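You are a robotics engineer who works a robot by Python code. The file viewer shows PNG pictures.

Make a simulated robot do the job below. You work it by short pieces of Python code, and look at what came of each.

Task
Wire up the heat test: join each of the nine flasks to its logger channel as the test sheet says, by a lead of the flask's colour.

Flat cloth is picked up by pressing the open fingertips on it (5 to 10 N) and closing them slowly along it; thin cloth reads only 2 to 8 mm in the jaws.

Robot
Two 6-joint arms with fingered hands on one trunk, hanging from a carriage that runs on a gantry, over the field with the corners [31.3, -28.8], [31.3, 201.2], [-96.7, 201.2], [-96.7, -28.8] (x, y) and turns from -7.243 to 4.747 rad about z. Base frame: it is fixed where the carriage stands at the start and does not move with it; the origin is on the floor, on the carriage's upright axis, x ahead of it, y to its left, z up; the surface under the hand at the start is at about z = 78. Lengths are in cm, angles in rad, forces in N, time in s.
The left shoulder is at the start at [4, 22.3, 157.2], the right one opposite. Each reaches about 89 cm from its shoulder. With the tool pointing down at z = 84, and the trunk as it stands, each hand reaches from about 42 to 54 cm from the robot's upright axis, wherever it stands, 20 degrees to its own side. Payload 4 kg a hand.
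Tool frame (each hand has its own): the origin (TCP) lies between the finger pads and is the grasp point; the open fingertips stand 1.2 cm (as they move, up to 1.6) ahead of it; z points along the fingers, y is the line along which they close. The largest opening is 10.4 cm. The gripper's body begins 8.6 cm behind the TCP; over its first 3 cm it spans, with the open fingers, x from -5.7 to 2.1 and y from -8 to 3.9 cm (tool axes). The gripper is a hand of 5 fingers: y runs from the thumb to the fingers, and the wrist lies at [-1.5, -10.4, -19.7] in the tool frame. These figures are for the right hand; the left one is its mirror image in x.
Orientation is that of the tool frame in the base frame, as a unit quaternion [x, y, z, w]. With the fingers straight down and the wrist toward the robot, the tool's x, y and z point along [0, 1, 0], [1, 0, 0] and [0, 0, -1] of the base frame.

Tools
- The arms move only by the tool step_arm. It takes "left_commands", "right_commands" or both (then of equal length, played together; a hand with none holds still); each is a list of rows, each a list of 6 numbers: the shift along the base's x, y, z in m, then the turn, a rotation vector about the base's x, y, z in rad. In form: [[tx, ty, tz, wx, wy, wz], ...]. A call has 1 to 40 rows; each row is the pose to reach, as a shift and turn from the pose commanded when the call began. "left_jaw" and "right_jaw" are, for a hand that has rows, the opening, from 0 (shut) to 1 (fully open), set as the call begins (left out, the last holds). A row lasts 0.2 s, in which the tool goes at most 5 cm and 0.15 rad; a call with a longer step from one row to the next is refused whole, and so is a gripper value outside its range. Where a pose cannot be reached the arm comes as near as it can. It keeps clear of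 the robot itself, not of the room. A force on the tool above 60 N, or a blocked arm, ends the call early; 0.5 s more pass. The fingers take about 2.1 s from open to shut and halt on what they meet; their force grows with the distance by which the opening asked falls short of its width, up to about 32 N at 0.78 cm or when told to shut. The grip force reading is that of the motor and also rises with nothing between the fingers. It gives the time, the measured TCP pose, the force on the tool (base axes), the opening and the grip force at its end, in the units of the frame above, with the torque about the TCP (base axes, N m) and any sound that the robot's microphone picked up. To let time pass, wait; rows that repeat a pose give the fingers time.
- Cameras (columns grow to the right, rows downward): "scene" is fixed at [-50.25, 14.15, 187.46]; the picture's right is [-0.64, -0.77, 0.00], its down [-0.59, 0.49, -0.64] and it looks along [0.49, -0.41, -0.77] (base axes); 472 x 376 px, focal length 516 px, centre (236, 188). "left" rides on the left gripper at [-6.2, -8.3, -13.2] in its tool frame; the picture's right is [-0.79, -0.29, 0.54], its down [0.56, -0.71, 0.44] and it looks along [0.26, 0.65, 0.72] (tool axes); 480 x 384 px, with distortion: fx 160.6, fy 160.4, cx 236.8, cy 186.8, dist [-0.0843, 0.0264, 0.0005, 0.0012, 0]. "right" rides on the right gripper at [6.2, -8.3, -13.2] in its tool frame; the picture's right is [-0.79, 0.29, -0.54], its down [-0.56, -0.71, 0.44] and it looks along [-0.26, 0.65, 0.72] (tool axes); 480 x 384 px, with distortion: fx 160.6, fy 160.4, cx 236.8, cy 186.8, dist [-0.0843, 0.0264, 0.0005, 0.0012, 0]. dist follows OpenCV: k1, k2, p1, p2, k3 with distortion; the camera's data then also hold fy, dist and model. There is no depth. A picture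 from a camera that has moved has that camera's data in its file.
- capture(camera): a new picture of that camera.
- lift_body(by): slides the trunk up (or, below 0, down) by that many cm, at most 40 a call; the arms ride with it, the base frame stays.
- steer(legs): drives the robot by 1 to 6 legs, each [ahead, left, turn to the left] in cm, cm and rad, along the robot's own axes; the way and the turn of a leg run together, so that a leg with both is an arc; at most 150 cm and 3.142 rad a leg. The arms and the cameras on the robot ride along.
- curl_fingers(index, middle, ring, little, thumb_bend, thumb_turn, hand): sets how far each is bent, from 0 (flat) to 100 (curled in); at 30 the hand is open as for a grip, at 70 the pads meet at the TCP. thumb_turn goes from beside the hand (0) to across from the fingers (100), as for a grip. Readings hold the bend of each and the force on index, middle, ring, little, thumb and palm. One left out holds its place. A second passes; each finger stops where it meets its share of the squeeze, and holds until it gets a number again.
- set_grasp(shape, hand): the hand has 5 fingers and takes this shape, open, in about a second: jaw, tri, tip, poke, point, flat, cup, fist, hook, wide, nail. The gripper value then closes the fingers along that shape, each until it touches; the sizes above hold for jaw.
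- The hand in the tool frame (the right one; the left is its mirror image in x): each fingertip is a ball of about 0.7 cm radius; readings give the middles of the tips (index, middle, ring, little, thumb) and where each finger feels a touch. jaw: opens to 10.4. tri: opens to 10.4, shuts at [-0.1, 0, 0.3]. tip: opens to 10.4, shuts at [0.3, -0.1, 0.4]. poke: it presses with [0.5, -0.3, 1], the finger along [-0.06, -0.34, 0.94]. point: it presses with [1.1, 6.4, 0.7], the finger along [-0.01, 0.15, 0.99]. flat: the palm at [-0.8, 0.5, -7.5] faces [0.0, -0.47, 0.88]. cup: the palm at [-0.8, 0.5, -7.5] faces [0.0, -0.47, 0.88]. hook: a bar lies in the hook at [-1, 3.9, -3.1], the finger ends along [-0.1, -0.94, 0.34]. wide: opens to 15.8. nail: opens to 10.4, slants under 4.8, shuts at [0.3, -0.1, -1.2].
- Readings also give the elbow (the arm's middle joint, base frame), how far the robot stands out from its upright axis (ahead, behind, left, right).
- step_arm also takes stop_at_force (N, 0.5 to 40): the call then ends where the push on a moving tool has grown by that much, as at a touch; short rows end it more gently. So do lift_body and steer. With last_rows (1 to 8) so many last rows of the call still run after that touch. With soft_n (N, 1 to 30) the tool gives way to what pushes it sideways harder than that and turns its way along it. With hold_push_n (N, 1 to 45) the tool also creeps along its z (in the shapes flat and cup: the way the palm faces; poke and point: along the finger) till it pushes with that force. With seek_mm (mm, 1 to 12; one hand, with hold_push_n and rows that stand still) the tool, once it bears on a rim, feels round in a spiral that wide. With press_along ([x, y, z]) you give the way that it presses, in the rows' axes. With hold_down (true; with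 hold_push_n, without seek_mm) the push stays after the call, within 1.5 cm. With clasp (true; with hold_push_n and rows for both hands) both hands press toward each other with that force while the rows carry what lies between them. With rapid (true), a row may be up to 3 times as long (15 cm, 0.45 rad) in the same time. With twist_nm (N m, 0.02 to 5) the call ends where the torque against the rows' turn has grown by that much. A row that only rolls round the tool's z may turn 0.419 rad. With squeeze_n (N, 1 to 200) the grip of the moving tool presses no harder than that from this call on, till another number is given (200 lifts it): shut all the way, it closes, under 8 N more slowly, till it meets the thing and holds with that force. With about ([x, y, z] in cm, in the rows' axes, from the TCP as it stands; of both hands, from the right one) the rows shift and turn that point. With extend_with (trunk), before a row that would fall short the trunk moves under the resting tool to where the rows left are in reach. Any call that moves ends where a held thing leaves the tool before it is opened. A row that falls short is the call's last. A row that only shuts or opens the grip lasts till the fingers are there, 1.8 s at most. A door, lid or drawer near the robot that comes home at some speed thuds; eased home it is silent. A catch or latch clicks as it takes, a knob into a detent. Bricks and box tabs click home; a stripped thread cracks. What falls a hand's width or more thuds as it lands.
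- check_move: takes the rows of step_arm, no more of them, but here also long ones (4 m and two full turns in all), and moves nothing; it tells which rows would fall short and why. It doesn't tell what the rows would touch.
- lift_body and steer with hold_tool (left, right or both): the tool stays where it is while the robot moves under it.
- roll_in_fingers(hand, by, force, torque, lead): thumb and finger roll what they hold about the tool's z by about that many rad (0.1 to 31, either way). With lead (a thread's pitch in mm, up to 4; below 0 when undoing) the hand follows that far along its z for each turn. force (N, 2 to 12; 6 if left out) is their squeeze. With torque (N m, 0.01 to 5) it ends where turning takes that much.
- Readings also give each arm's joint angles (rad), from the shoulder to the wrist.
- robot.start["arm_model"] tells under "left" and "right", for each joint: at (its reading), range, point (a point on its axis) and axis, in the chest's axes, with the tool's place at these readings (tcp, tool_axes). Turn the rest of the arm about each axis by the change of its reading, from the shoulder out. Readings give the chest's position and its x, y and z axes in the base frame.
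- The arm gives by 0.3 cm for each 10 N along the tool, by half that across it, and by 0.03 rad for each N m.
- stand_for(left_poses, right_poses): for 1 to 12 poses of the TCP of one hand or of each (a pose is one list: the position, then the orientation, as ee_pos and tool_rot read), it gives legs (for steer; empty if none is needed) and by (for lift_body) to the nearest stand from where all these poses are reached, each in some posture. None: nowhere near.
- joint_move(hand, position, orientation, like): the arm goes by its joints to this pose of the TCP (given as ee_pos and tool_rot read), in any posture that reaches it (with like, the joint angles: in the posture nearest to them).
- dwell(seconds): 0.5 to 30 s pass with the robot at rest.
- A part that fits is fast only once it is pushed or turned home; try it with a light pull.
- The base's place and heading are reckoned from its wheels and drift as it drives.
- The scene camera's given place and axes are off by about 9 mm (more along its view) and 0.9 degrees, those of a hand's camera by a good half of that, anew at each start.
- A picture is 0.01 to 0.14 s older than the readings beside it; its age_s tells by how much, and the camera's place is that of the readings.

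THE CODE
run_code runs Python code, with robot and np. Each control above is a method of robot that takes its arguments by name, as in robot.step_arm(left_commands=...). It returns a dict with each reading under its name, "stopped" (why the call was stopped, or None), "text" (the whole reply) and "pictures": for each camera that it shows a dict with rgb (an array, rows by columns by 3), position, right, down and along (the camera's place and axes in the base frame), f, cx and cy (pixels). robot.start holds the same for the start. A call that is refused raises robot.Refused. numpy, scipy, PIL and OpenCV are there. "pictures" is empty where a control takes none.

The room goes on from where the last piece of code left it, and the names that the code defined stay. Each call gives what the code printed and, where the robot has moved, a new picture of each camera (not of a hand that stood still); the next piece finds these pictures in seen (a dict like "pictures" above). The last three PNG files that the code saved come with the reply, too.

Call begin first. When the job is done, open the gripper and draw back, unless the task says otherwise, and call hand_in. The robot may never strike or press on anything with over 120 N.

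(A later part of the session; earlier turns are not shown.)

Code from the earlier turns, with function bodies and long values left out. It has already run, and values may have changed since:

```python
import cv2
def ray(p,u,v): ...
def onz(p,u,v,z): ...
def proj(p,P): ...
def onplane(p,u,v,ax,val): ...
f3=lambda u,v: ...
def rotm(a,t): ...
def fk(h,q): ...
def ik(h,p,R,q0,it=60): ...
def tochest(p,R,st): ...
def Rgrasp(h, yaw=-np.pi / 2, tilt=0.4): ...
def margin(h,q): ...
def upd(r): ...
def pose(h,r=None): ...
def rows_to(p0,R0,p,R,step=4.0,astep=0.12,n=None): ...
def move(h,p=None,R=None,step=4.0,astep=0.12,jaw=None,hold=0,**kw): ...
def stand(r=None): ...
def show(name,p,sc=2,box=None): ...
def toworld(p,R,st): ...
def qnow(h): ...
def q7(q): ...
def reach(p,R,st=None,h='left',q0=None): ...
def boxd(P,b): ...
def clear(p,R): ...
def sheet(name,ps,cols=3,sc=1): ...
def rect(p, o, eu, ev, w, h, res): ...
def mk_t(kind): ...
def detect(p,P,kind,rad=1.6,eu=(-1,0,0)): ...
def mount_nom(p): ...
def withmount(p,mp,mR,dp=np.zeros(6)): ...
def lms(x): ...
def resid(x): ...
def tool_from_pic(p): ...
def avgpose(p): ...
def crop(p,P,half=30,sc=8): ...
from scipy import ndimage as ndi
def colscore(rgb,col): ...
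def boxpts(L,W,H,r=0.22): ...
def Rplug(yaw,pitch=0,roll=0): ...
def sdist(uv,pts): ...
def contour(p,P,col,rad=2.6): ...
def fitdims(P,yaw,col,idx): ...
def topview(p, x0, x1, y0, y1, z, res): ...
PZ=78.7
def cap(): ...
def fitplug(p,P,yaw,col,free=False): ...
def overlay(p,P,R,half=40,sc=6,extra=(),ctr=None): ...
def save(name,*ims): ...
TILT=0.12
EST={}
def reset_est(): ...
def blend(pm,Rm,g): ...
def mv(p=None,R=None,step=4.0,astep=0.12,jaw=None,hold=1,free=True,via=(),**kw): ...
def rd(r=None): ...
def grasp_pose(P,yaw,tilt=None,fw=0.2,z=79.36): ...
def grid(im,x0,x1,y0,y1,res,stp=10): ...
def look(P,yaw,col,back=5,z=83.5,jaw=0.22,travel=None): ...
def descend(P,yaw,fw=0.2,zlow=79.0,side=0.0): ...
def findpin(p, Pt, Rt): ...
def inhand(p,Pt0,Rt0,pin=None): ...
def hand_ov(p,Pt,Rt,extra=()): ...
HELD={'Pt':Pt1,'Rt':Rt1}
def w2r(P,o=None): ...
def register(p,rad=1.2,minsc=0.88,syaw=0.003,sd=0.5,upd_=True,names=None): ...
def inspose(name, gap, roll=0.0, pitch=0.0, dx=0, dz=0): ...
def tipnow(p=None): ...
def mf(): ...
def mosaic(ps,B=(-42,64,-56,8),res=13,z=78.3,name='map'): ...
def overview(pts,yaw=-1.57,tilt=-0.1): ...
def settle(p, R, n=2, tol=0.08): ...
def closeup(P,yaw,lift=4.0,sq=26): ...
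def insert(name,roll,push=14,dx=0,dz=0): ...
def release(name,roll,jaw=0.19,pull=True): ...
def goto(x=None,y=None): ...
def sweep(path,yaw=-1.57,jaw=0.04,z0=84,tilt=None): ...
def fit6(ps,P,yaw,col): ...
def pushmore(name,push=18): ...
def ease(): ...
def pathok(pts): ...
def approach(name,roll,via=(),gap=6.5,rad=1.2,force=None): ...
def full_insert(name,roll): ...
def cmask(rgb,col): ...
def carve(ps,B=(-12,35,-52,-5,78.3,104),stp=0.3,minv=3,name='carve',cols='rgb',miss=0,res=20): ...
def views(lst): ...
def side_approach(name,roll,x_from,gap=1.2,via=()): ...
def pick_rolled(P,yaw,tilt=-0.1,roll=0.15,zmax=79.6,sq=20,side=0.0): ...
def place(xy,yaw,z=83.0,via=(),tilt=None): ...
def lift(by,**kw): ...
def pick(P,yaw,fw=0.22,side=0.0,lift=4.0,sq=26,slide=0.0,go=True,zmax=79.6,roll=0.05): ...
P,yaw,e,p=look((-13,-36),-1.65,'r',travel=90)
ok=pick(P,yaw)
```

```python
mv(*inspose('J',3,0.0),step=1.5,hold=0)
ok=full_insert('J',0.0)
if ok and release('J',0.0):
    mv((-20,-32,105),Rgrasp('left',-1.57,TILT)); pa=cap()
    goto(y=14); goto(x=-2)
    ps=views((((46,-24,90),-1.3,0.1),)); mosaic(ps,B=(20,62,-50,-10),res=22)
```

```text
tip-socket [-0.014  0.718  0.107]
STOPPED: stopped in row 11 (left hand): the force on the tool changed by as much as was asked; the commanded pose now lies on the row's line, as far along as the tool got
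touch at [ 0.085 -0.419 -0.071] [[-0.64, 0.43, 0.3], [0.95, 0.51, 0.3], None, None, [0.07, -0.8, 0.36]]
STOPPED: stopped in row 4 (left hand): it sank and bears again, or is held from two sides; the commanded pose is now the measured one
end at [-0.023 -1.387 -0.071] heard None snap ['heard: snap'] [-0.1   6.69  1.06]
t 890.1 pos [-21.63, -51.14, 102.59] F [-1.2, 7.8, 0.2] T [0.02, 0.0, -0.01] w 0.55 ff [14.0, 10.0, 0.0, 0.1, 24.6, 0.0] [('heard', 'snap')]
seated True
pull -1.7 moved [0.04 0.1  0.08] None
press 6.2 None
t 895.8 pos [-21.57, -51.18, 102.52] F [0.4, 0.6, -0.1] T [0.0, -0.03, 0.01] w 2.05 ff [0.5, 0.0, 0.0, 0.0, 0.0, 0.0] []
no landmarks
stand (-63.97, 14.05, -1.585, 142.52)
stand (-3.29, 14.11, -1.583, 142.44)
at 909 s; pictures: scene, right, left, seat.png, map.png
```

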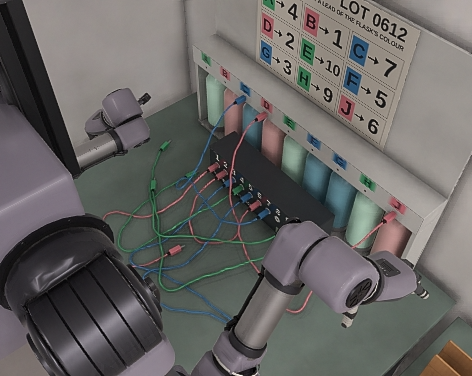

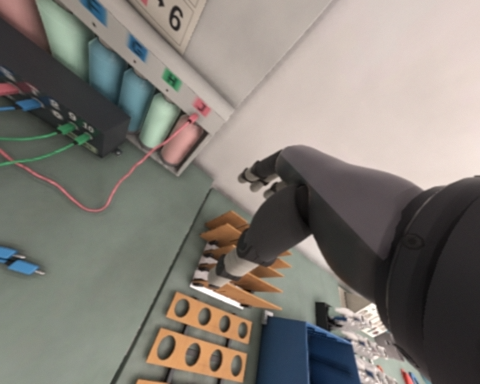

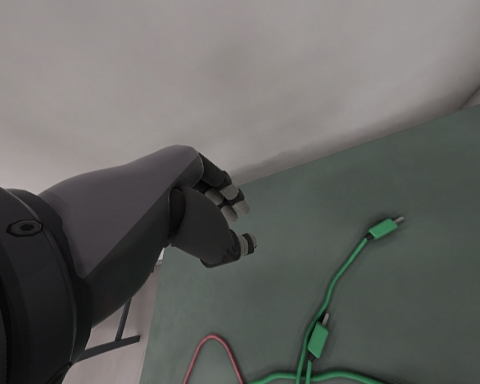

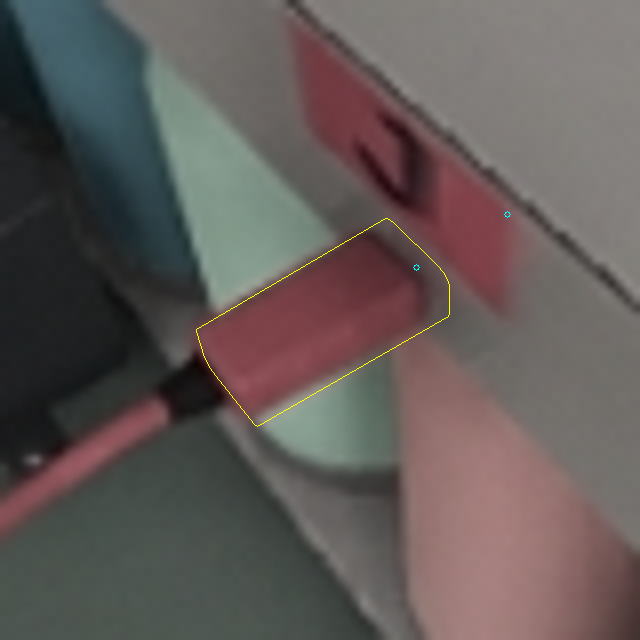

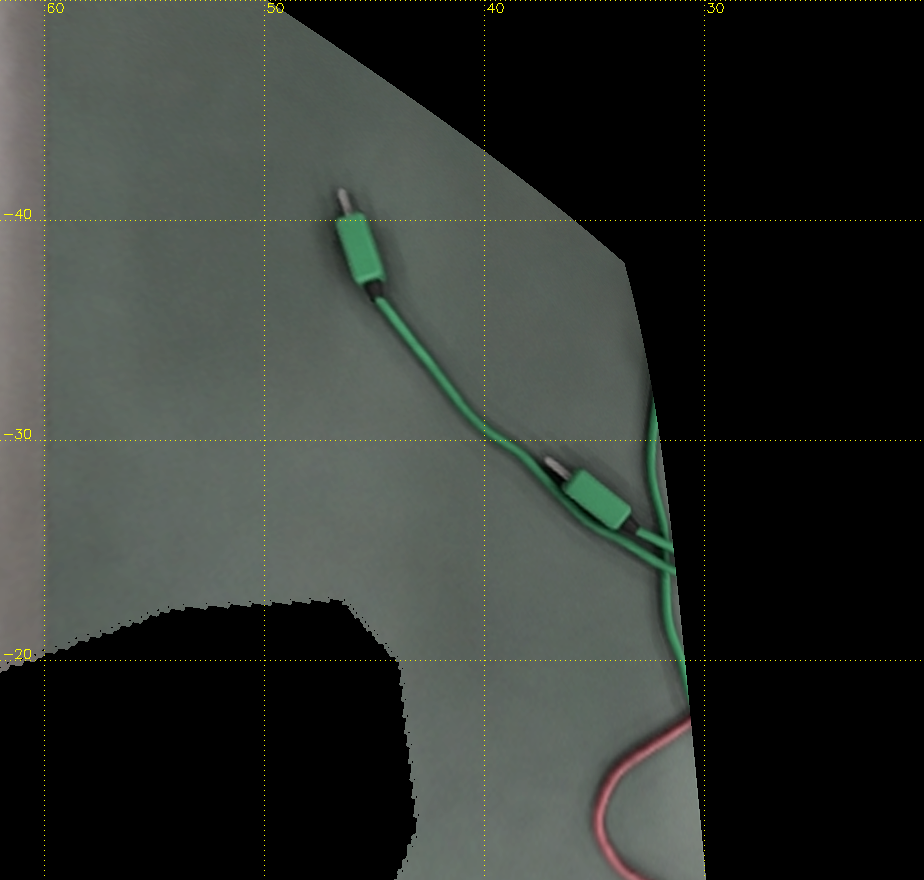

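```python
goto(y=4)
P,yaw,e,p=look((45.7,-38.8),-1.3,'g')
ok=pick(P,yaw); print(ok)
if ok:
    R0=Rgrasp('left',-1.57,TILT); pts=[((44,-35,90),R0),((38,-35,101),R0)]
    goto(x=-8); pts=[(EST['p']+[0,3,7],R0),((36,-36,102),R0)]; print(pathok(pts))
    mv(*pts[1],via=pts[:1],step=2,stop_at_force=3); rd()
    goto(y=16); lift(12,stop_at_force=3); rd(); pa=cap(); show('big',pa,2.5)
```

```text
stand (-3.26, 4.15, -1.59, 142.55)
plug [ 45.617 -38.364  78.7  ] -1.241 (0.29, 0.83)
STOPPED: stopped in row 11 (left hand): the force on the tool changed by as much as was asked; the commanded pose now lies on the row's line, as far along as the tool got
down at [ 45.489 -38.284  79.262] err [-0.101 -0.155  0.018] [None, None, None, None, [0.56, -2.09, 1.1]]
  adj [45.52, -37.99, 79.41] [0.39 0.38 0.93] [None, None, None, None, [0.54, -2.11, 1.09]]
t 919.8 pos [45.53, -38.12, 83.33] F [0.2, -0.2, -0.3] T [0.01, -0.01, -0.01] w 0.64 ff [13.6, 11.3, 0.1, 0.1, 25.0, 0.0] []
[[-0.62, 1.03, 0.36], [0.91, 0.99, 0.29], [2.66, -0.5, -6.64], [4.26, -0.7, -7.1], [0.01, -1.22, 0.2]] [[-0.59, 0.57, 0.45], [1.01, 0.57, 0.33], None, None, [0.02, -0.7, 0.27]]
inhand d [ 0.031 -0.119 -0.004  0.003 -0.008] res [-0.1 -0.8  0.5 -0.  -0.5  0.1  0.2 -0.  -0.2] pin ref 35 tip [-3.182 -0.097  1.02 ]
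True
stand (-8.1, 4.1, -1.585, 142.44)
0.17
t 929.9 pos [36.06, -36.06, 102.01] F [-0.2, 0.8, -0.9] T [-0.01, -0.01, 0.01] w 0.65 ff [15.4, 9.9, 0.1, 0.1, 25.4, 0.0] []
stand (-8.03, 15.79, -1.587, 142.55)
t 939.7 pos [36.0, -24.36, 114.01] F [0.2, -0.5, -0.5] T [-0.01, -0.01, -0.03] w 0.62 ff [15.2, 10.0, 0.1, 0.0, 25.1, 0.1] []
at 940 s; pictures: scene, right, left, ov.png, held.png, big.png
```

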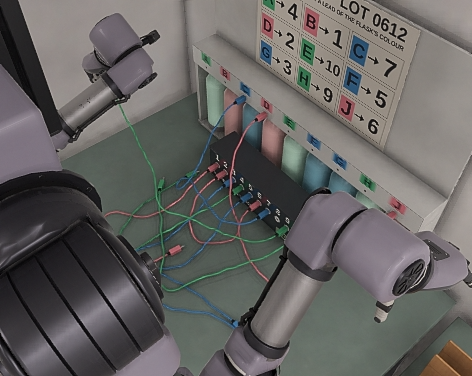

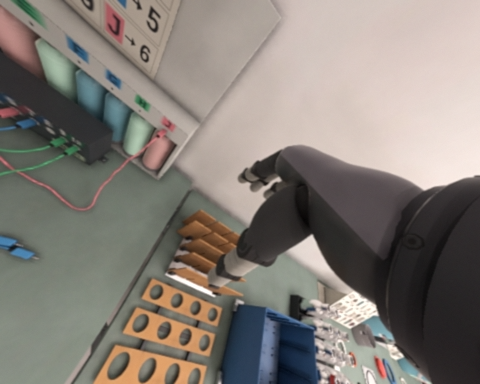

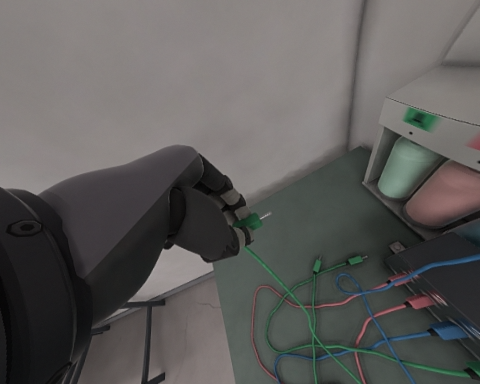

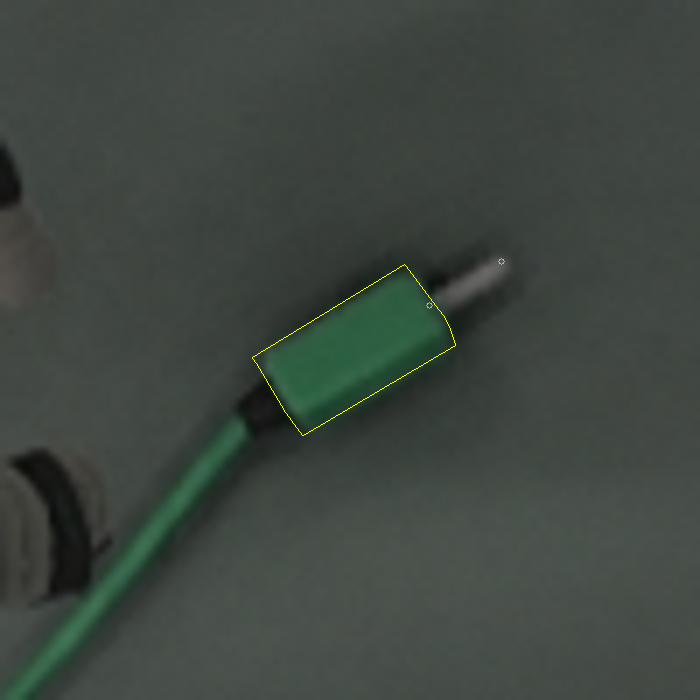

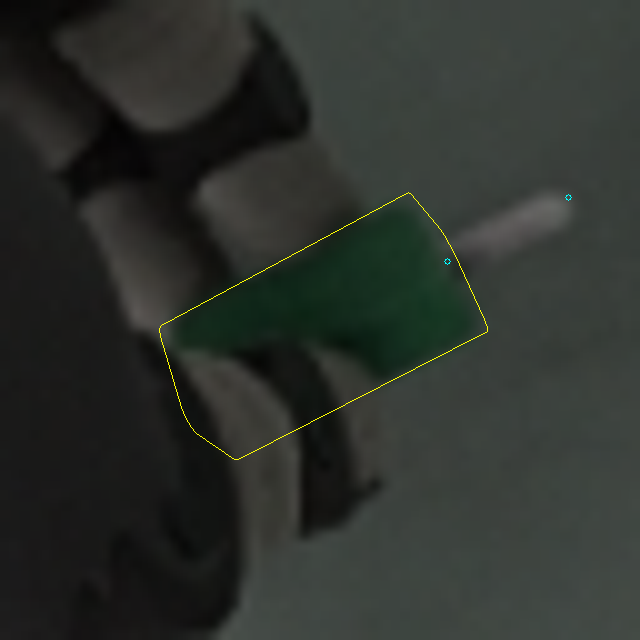

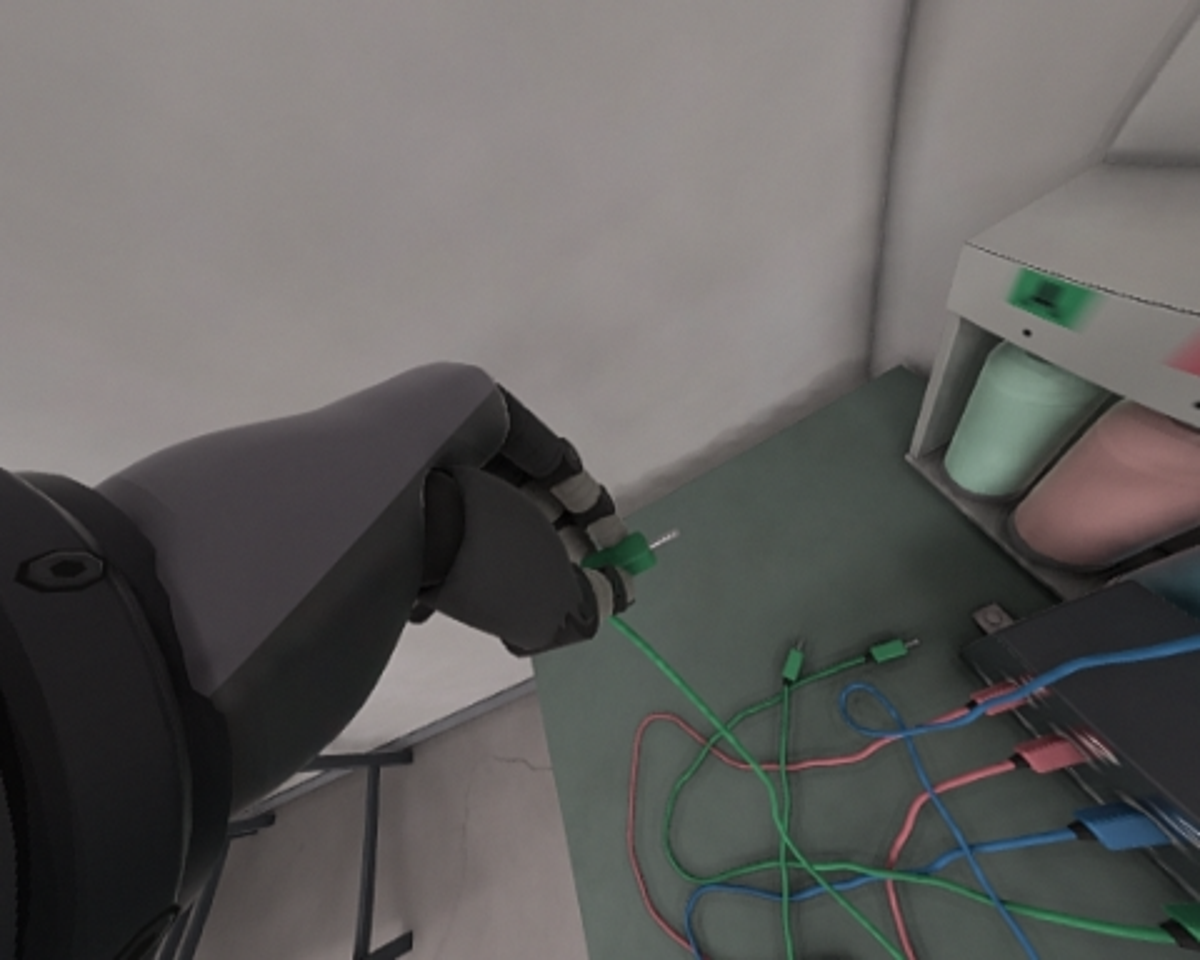

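```python
goto(x=-70); rd(); goto(x=-59,y=5); lift(-10)
p=approach('H',0.0,rad=1.4)
HELD['Pt'],HELD['Rt']=inhand(p,HELD['Pt'],HELD['Rt']); save('app',hand_ov(p,HELD['Pt'],HELD['Rt']))
```

```text
stand (-69.76, 15.7, -1.585, 154.39)
t 943.4 pos [-25.92, -24.61, 114.11] F [0.8, 1.4, -0.5] T [0.02, 0.01, 0.0] w 0.62 ff [15.9, 9.3, 0.0, 0.0, 25.0, 0.0] []
stand (-58.84, 5.14, -1.591, 154.36)
path margin 0.19
reg ['G', 'H'] d [-0.027  0.02   0.044] yaw -0.0007 rms 0.02
t 948.4 pos [-13.73, -43.07, 102.53] F [-0.1, 0.1, 0.8] T [-0.01, 0.0, -0.02] w 0.54 ff [14.9, 8.7, 0.1, 0.0, 23.6, 0.0] []
inhand d [ 0.008 -0.102 -0.007 -0.028 -0.001] res [-0.   0.1 -0.1 -0.1  0.3 -0.5  0.1 -0.1 -0. ] pin ref 35 tip [-3.19  -0.279  1.023]
at 948 s; pictures: scene, right, left, app.png
```

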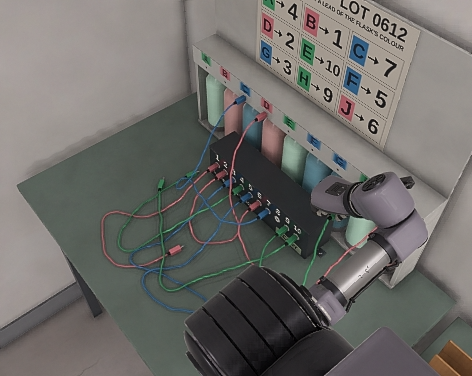

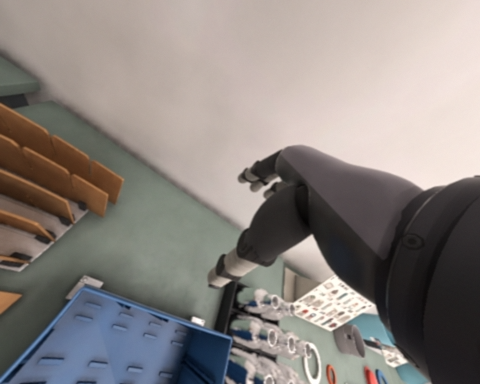

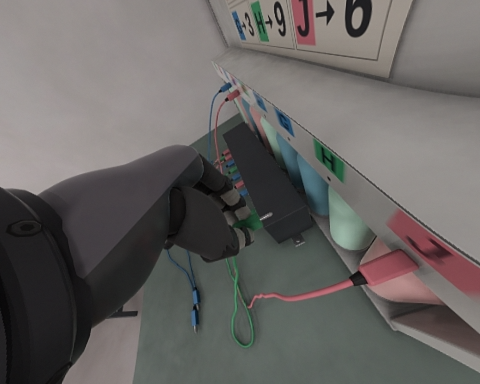

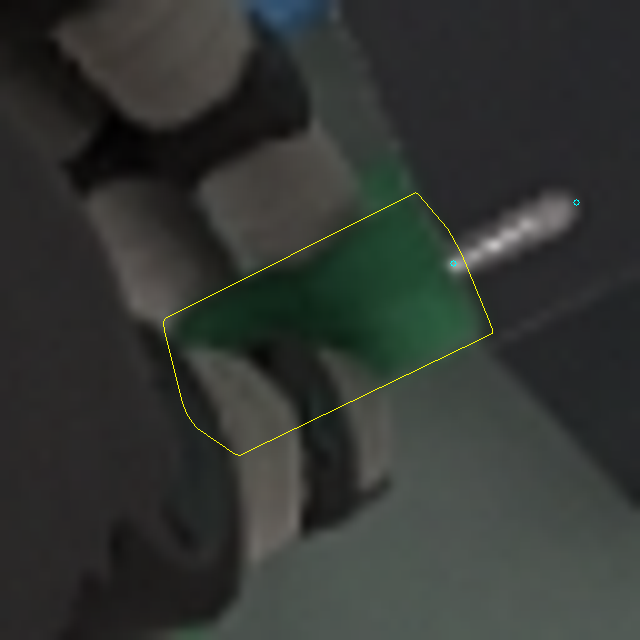

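```python
mv(*inspose('H',3,0.0),step=1.5,hold=0)
ok=full_insert('H',0.0)
if ok and release('H',0.0):
    mv((-13,-33,106),Rgrasp('left',-1.57,TILT)); pa=cap()
    goto(y=16); goto(x=-14); lift(-2)
    ps=views((((40,-18,89),-1.4,0.1),((42,-26,89),-1.6,0.1))); mosaic(ps,B=(15,55,-48,-8),res=24)
```

```text
tip-socket [ 0.031  0.684 -0.025]
STOPPED: stopped in row 12 (left hand): the force on the tool changed by as much as was asked; the commanded pose now lies on the row's line, as far along as the tool got
touch at [-0.064 -0.568 -0.002] [[-0.64, 0.43, 0.26], [1.03, 0.44, 0.24], None, None, [0.02, -0.9, 0.19]]
STOPPED: stopped in row 4 (left hand): it sank and bears again, or is held from two sides; the commanded pose is now the measured one
end at [ 0.082 -1.516 -0.047] heard None snap ['heard: snap'] [-0.56  6.24  0.28]
t 959.7 pos [-13.44, -51.03, 102.67] F [-1.4, 5.7, 0.3] T [0.02, 0.0, -0.06] w 0.51 ff [15.3, 8.6, 0.1, 0.0, 24.9, 0.0] [('heard', 'snap')]
seated True
pull -2.7 moved [-0.01  0.05  0.  ] None
press 4.6 None
t 966.1 pos [-13.42, -51.03, 102.68] F [0.4, 0.2, 0.3] T [-0.03, 0.02, -0.01] w 1.96 ff [0.0, 0.0, 0.0, 0.0, 0.0, 0.1] []
reg ['G'] d [0.042 0.112 0.002] yaw -0.0007 rms 0.0
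stand (-58.84, 16.05, -1.587, 144.52)
stand (-14.64, 15.76, -1.593, 144.28)
at 981 s; pictures: scene, right, left, seat.png, map.png
```

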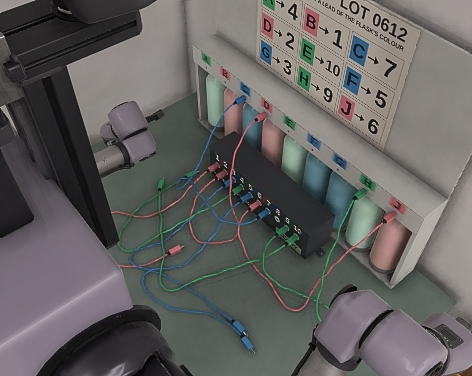

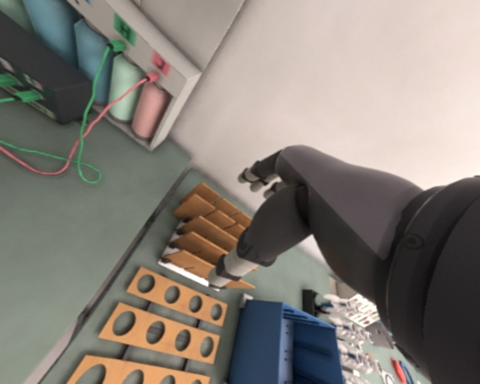

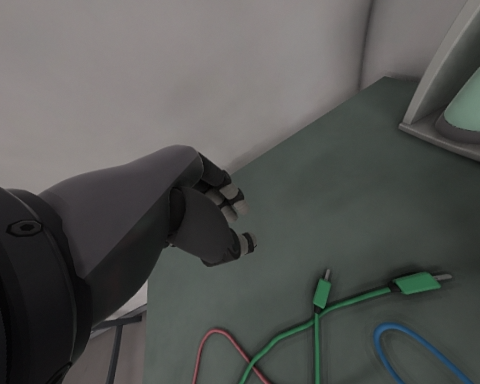

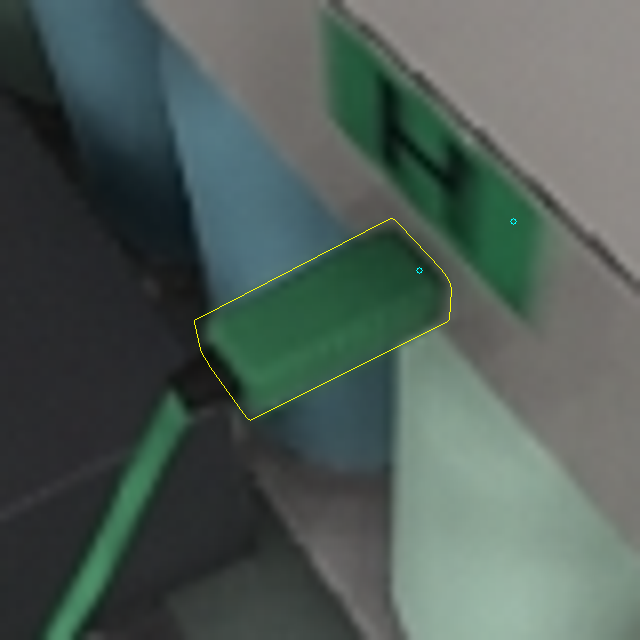

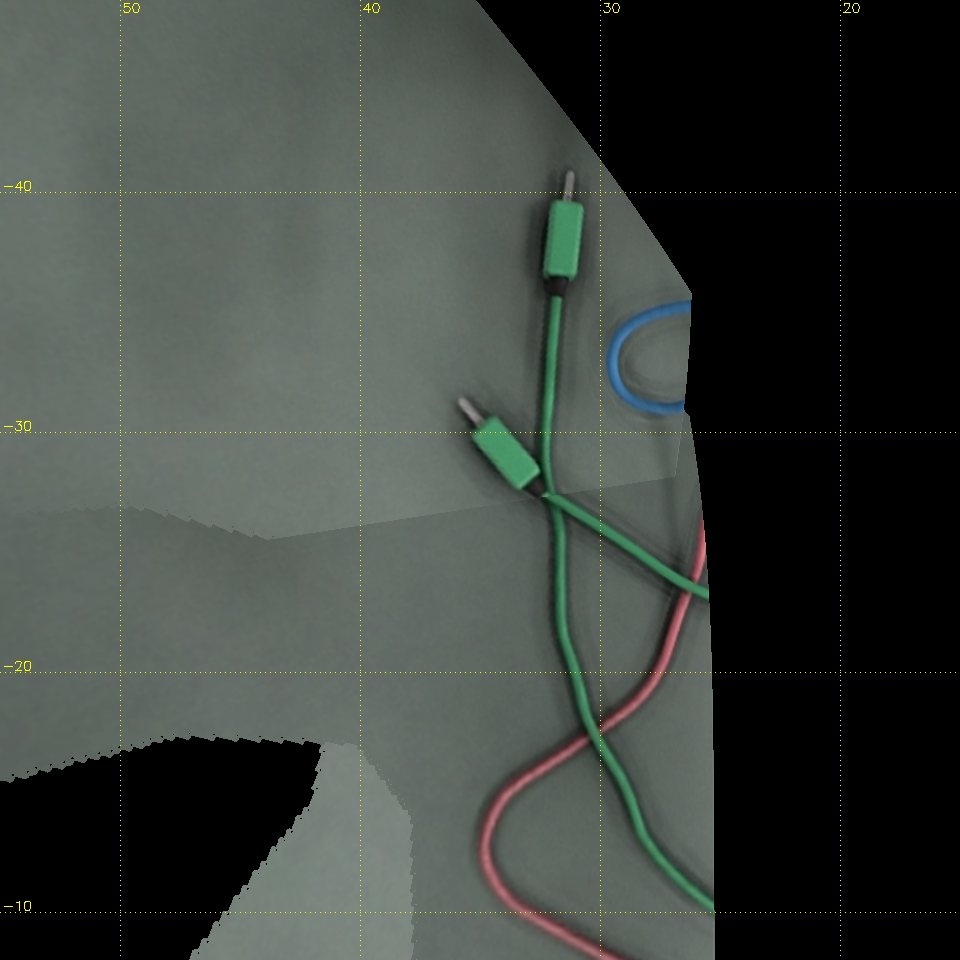

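```python
mv((34,-20,88),Rgrasp('left',-1.1,TILT)); goto(x=-18,y=8)
print(reach(*grasp_pose((33.9,-29.1,PZ),-0.85)))
P,yaw,e,p=look((33.9,-29.1),-0.85,'g',jaw=0.2,z=85,back=4.5)
```

```text
stand (-17.92, 8.06, -1.592, 142.46)
(np.True_, np.float64(0.52), array([ 0.178,  0.271,  0.967, -0.303, -1.486,  2.336]))
plug [ 33.595 -29.277  78.7  ] -0.466 (3.53, 0.14)
at 986 s; pictures: scene, right, left, ov.png
```

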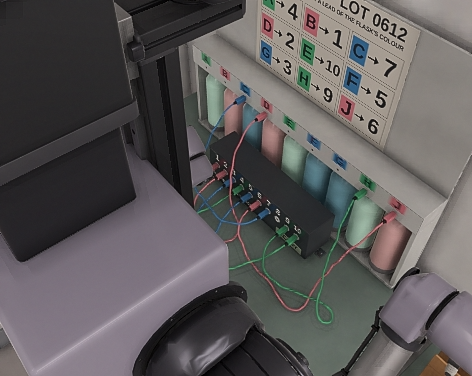

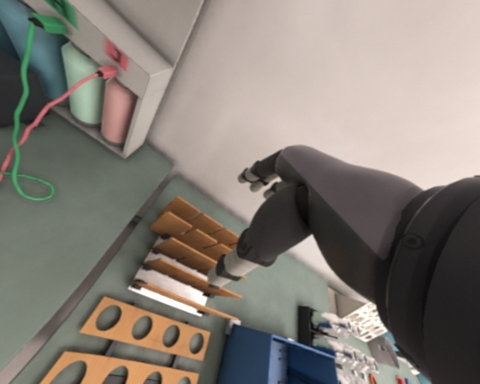

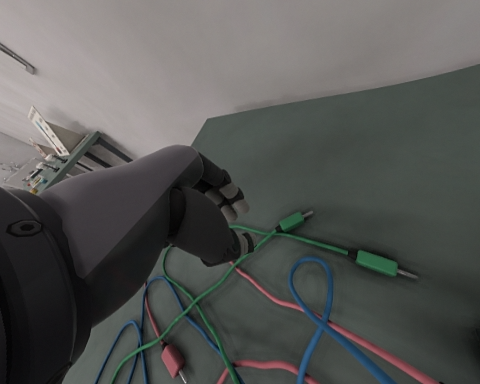

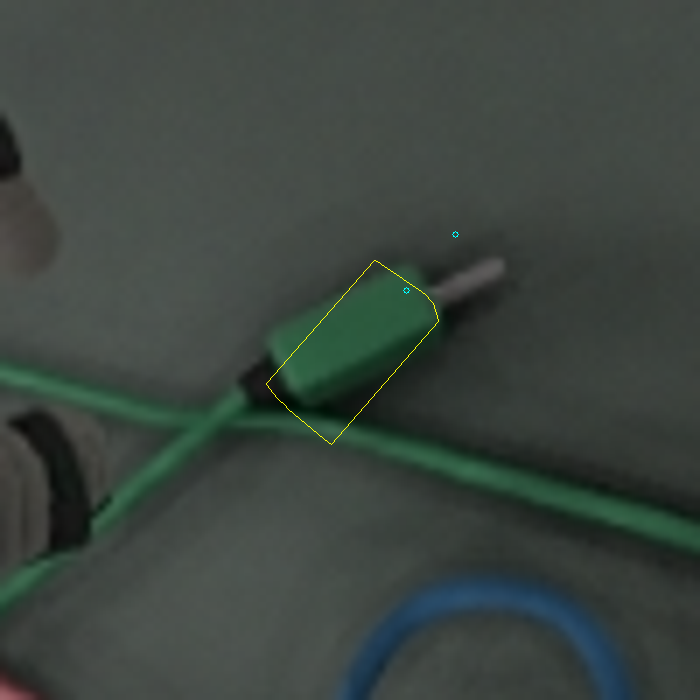

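```python
def contour(p,P,col,rad=2.6):
    uv=proj(p,P)[0]
    ring=proj(p,np.array(P)+rad*np.array([[1,0,0],[-1,0,0],[0,1,0],[0,-1,0],[.7,.7,0],[-.7,.7,0],[.7,-.7,0],[-.7,-.7,0]]))
    u0,v0=np.maximum(ring.min(0).astype(int)-2,0); u1,v1=np.minimum(ring.max(0).astype(int)+3,[480,384])
    sc=colscore(p['rgb'][v0:v1,u0:u1],col); K=4
    big=cv2.resize(sc,None,fx=K,fy=K,interpolation=cv2.INTER_CUBIC)
    cu,cv_=int((uv[0]-u0+.5)*K),int((uv[1]-v0+.5)*K)
    hi=np.percentile(big[max(cv_-8,0):cv_+9,max(cu-8,0):cu+9],70); lo=np.percentile(sc,25)
    m=(big>(lo+0.42*(hi-lo))).astype(np.uint8)
    k=int(160/np.linalg.norm(np.array(P)-p['position'])*0.95*K)|1; el=lambda n:cv2.getStructuringElement(cv2.MORPH_ELLIPSE,(n,n))
    core=cv2.morphologyEx(m,cv2.MORPH_OPEN,el(k)); lab,n=ndi.label(core)
    w=lab[max(cv_-8,0):cv_+9,max(cu-8,0):cu+9]; w=w[w>0]
    if len(w)==0 or hi-lo<15: return None
    m=m&cv2.dilate((lab==np.bincount(w).argmax()).astype(np.uint8),el((k//2)|1))
    m=cv2.dilate(m,np.array([[0,0,0],[0,1,1],[0,1,1]],np.uint8))
    c=max(cv2.findContours(m,cv2.RETR_EXTERNAL,cv2.CHAIN_APPROX_NONE)[0],key=len)[:,0,:].astype(float)
    return ((c[::2])/K-.5+[u0,v0])
P,yaw,e=fitplug(p,np.array([33.9,-29.1,PZ]),-0.85,'g'); print(P,yaw,e)
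x=fit6([p,ps[1]],P,yaw,'g')
save('ov',overlay(p,P,Rplug(yaw),35,9),overlay(p,x[:3],Rplug(*x[3:]),35,9))
```

```text
[ 33.916 -29.203  78.7  ] -0.8844774613034224 (0.34, 0.76)
fit6 [ 33.961 -29.141  78.553  -0.858   0.009   0.104] 0.12 0.93
at 986 s; pictures: ov.png
```

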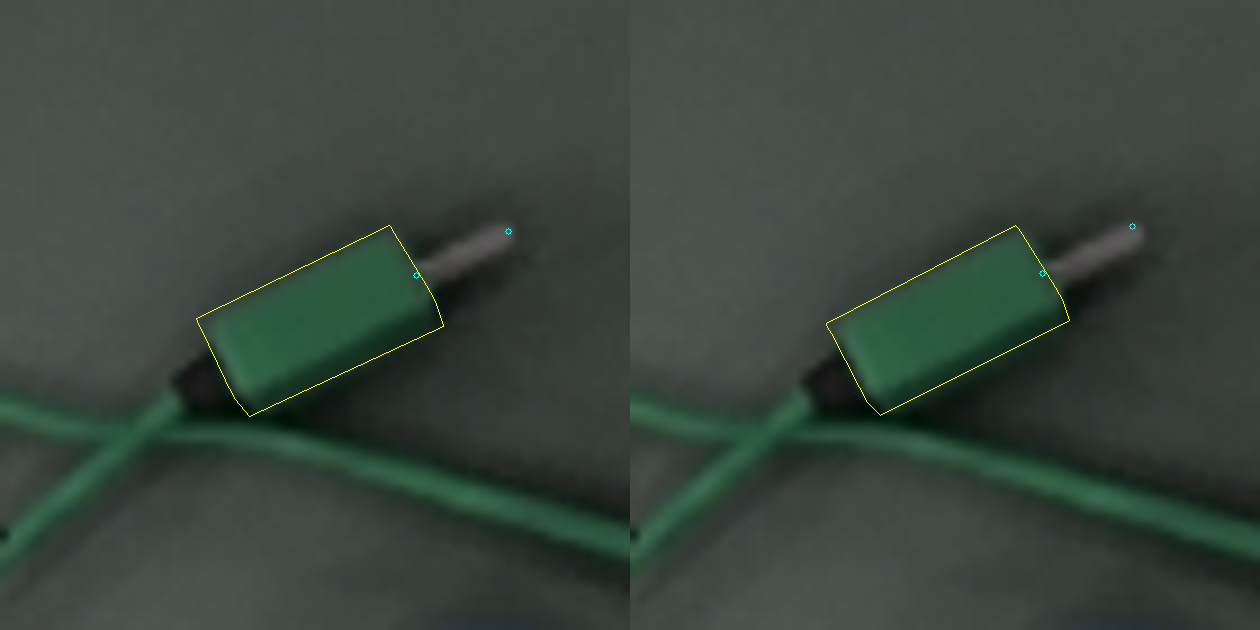

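```python
P=np.array([33.95,-29.2,PZ]); yaw=-0.87
ok=pick(P,yaw,fw=0.12,side=0.2,roll=0.0); print(ok)
```

```text
STOPPED: stopped in row 11 (left hand): the force on the tool changed by as much as was asked; the commanded pose now lies on the row's line, as far along as the tool got
down at [ 34.102 -28.97   79.429] err [-0.051  0.005 -0.064] None
  adj [33.99, -28.93, 79.38] [0.29 0.54 3.78] None
t 993.9 pos [33.93, -28.95, 83.24] F [-0.2, 0.6, -0.4] T [0.04, -0.01, -0.06] w 0.09 ff [13.7, 14.3, 0.1, 0.0, 28.1, 0.0] []
[[-0.56, 0.87, 0.42], [1.05, 0.74, 0.4], [2.68, -0.37, -6.63], [4.38, -0.72, -6.95], [0.04, -1.3, 0.42]] [[-0.63, 0.52, 0.37], [1.0, 0.38, 0.43], None, None, [0.09, -0.84, 0.33]]
inhand d [-0.085 -0.103  0.006  0.051 -0.   ] res [ 0.3 -0.3  0.2  0.  -0.8  1.  -0.6  0.1 -0. ] pin ref 35 tip [-2.88  -0.107  1.   ]
False
at 994 s; pictures: scene, left, held.png
```

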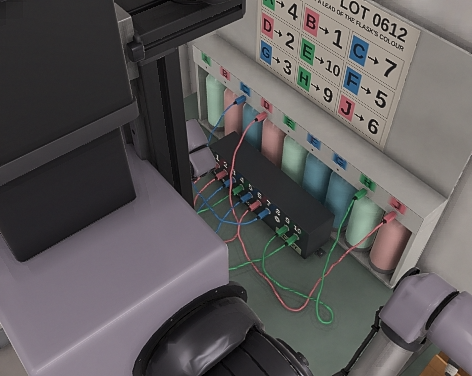

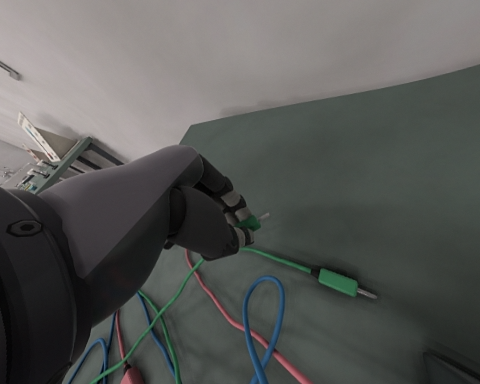

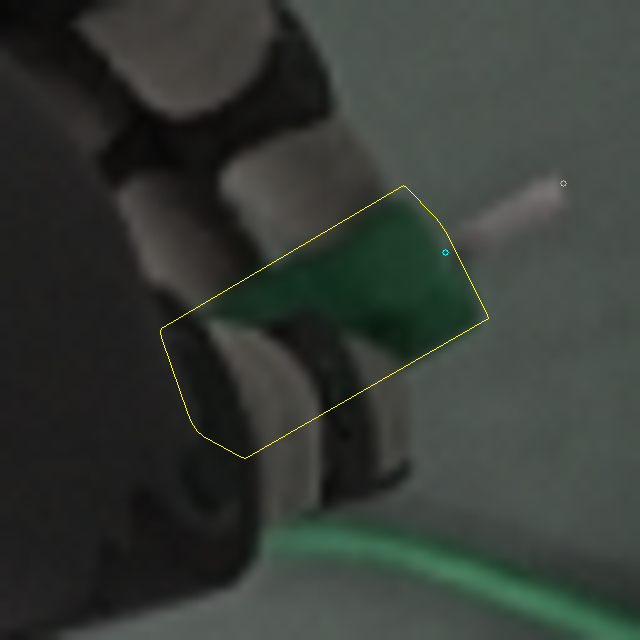

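```python
place((38,-22.5),-0.95,z=82.5)
P,yaw,e,p=look((38.2,-22.7),-0.9,'g',z=84)
if e[1]>0.7:
    ok=pick(P,yaw,roll=0.03); print(ok)
```

```text
margin 0.4
STOPPED: stopped in row 6 (left hand): the force on the tool changed by as much as was asked; the commanded pose now lies on the row's line, as far along as the tool got
t 998.2 pos [38.11, -22.51, 79.53] F [-0.6, 0.6, 1.3] T [-0.02, -0.01, 0.04] w 0.09 ff [14.4, 13.4, 0.0, 0.0, 27.8, 0.1] []
plug [ 38.059 -22.69   78.7  ] -0.765 (0.38, 0.77)
STOPPED: stopped in row 10 (left hand): the force on the tool changed by as much as was asked; the commanded pose now lies on the row's line, as far along as the tool got
down at [ 38.077 -22.579  79.3  ] err [-0.154  0.032  0.029] [None, [1.39, 1.63, 1.18], None, None, None]
  adj [38.06, -22.45, 79.28] [ 0.35 -0.21  2.31] [None, [1.41, 1.55, 1.24], None, None, [0.59, -2.08, 1.08]]
t 1010.0 pos [38.04, -22.55, 83.19] F [0.1, 0.1, 0.1] T [0.0, -0.01, 0.0] w 0.41 ff [15.5, 11.0, 0.0, 0.1, 26.8, 0.0] []
[[-0.58, 0.93, 0.52], [0.98, 1.01, 0.28], [2.7, -0.53, -6.63], [4.32, -0.67, -7.08], [0.03, -1.11, 0.29]] [[-0.57, 0.6, 0.54], [1.05, 0.62, 0.32], None, None, [0.0, -0.71, 0.26]]
inhand d [-0.011  0.096  0.037 -0.023  0.004] res [ 0.1 -0.8  0.7  0.3  0.6 -0.5 -0.1  0.4  0.1] pin ref 25 tip [-3.006 -0.125  0.83 ]
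False
at 1010 s; pictures: scene, left, ov.png, held.png
```

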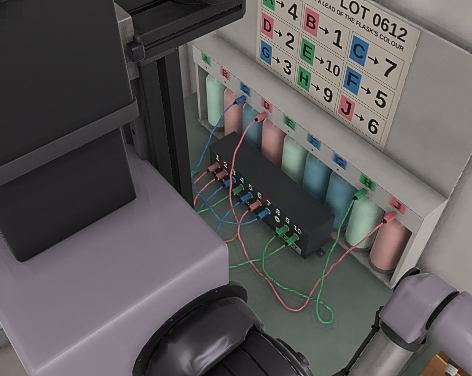

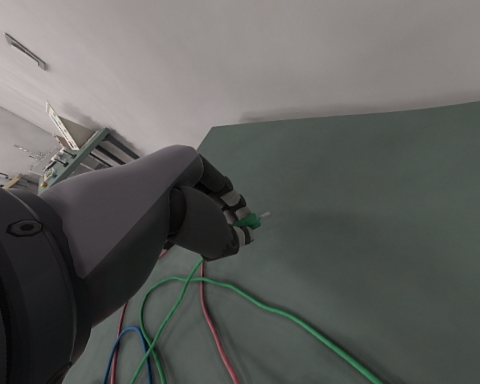

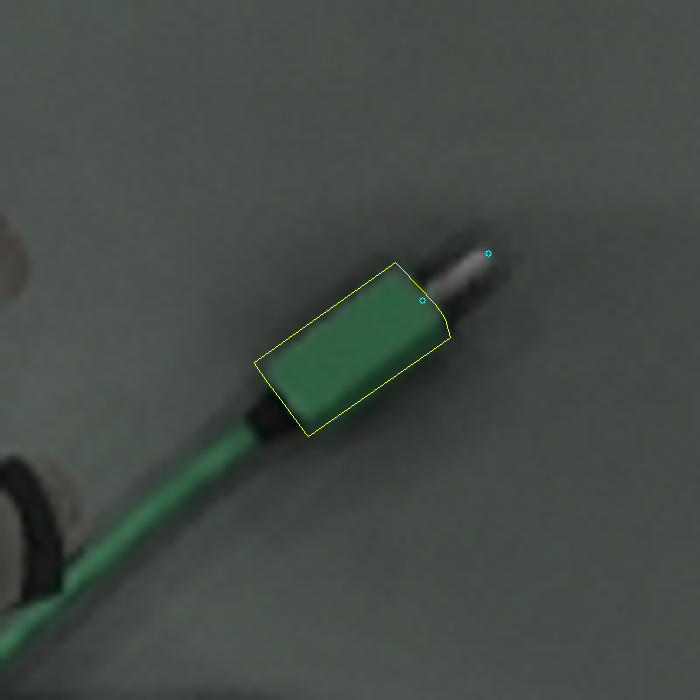

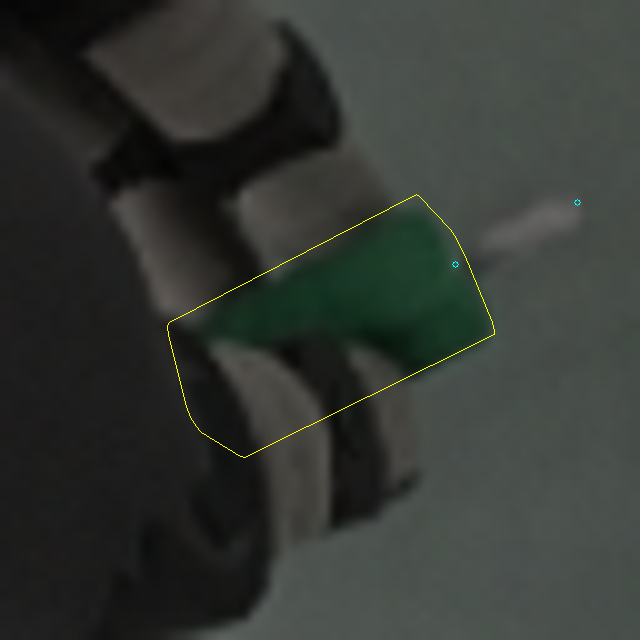

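```python
R0=Rgrasp('left',-1.57,TILT); pts=[((36,-24,90),Rgrasp('left',-1.3,TILT)),((30,-30,101),R0)]; print(pathok(pts))
mv(*pts[1],via=pts[:1],step=2,stop_at_force=3); rd()
lift(12,stop_at_force=3); goto(y=13); goto(x=-38); rd(); pa=cap()
goto(y=5); lift(-9)
p=approach('E',0.0,rad=1.4)
HELD['Pt'],HELD['Rt']=inhand(p,HELD['Pt'],HELD['Rt']); save('app',hand_ov(p,HELD['Pt'],HELD['Rt'])); show('big',pa,2.5)
```

```text
0.2
t 1019.0 pos [29.86, -30.13, 101.07] F [-0.6, 1.2, -0.1] T [0.02, 0.04, -0.02] w 0.4 ff [16.3, 10.2, 0.0, 0.1, 26.5, 0.0] []
stand (-18.01, 12.92, -1.592, 154.26)
stand (-38.0, 12.98, -1.592, 154.2)
t 1030.0 pos [9.96, -25.32, 112.79] F [0.6, 0.8, -0.2] T [0.0, 0.0, 0.01] w 0.35 ff [15.8, 10.2, 0.0, 0.1, 26.0, 0.1] []
stand (-38.02, 4.94, -1.592, 154.31)
path margin 0.21
reg ['E', 'F'] d [ 0.056  0.071 -0.033] yaw -0.0002 rms 0.01
t 1035.2 pos [10.62, -43.18, 102.22] F [-0.1, -0.5, 0.0] T [-0.04, -0.01, -0.02] w 0.36 ff [16.7, 9.8, 0.0, 0.1, 26.6, 0.0] []
inhand d [ 0.043 -0.055 -0.021 -0.004 -0.005] res [-0.2  0.1 -0.2 -0.2  0.2 -0.6  0.3 -0.2 -0.1] pin ref 35 tip [-3.044 -0.192  0.866]
at 1035 s; pictures: scene, right, left, app.png, big.png
```

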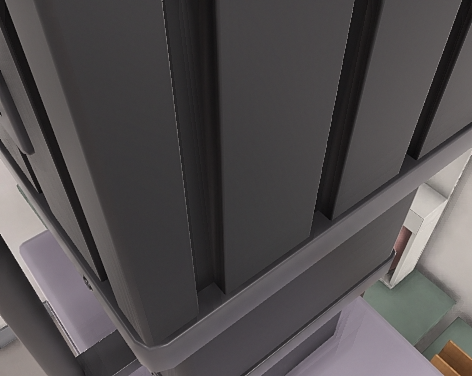

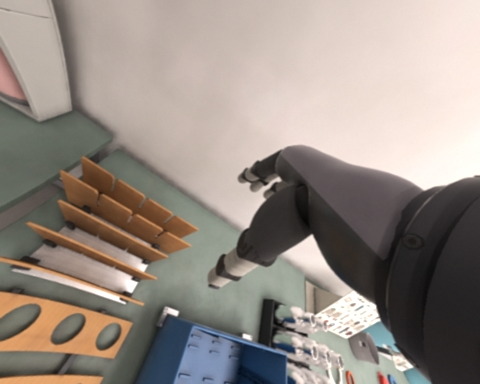

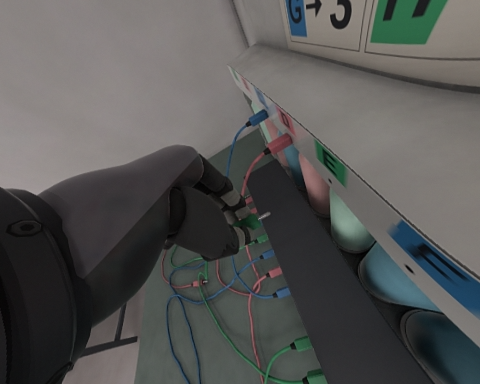

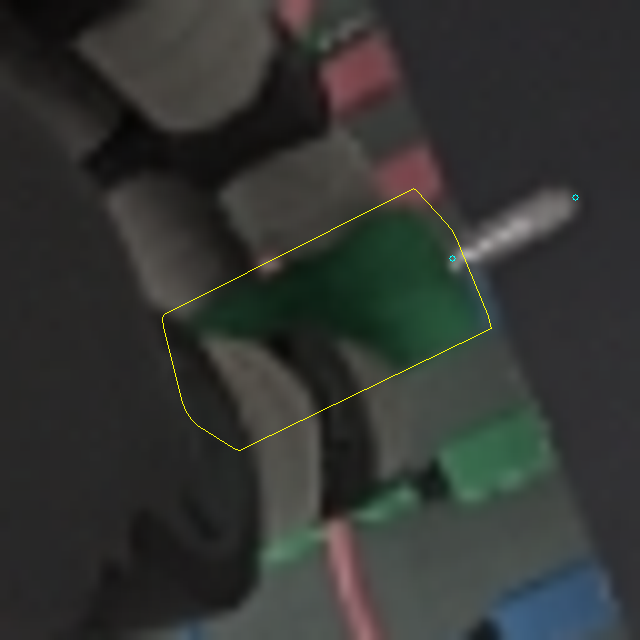

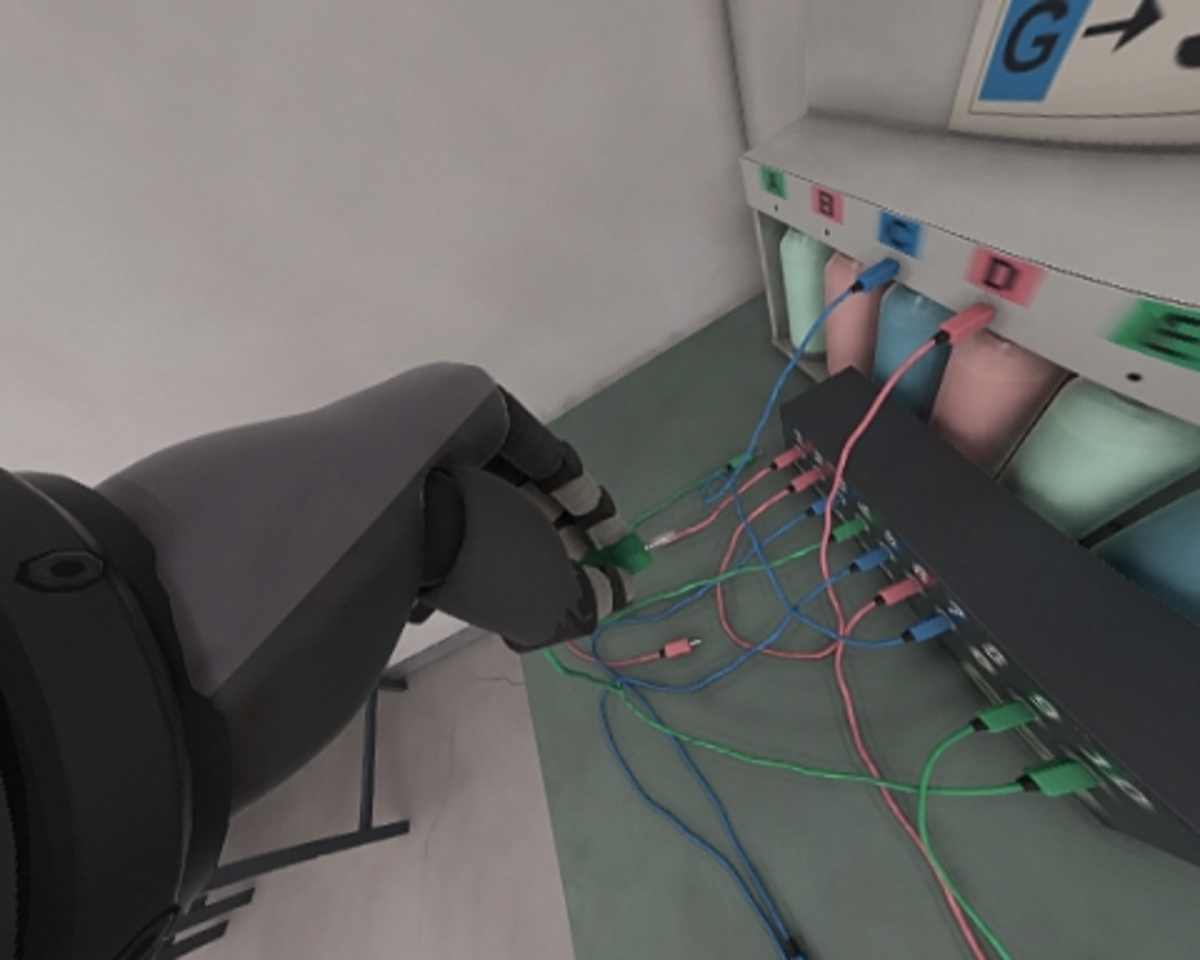

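```python
mv(*inspose('E',3,0.0),step=1.5,hold=0)
ok=full_insert('E',0.0)
print('ok',ok)
if ok: release('E',0.0)
```

```text
tip-socket [-0.051  0.575  0.035]
STOPPED: stopped in row 8 (left hand): the force on the tool changed by as much as was asked; the commanded pose now lies on the row's line, as far along as the tool got
touch at [-0.01  -0.325  0.089] [[-0.65, 0.51, 0.39], [1.01, 0.52, 0.31], None, None, [0.02, -0.79, 0.26]]
STOPPED: stopped in row 4 (left hand): it sank and bears again, or is held from two sides; the commanded pose is now the measured one
end at [-0.079 -1.498 -0.038] heard None snap ['heard: snap'] [-0.41  5.6   1.6 ]
t 1046.8 pos [10.45, -51.07, 102.56] F [-0.4, 6.4, 2.2] T [-0.01, -0.01, -0.04] w 0.4 ff [15.1, 10.4, 0.0, 0.1, 25.4, 0.0] [('heard', 'snap')]
seated True
ok True
pull -3.5 moved [-0.05  0.1   0.04] None
press 5.5 None
t 1054.5 pos [10.43, -51.11, 102.67] F [0.5, 0.4, 0.3] T [0.02, -0.01, -0.03] w 2.07 ff [0.0, 0.0, 0.0, 0.0, 0.0, 0.0] []
reg ['F'] d [-0.     0.021  0.001] yaw -0.0002 rms 0.0
at 1060 s; pictures: scene, left, seat.png
```

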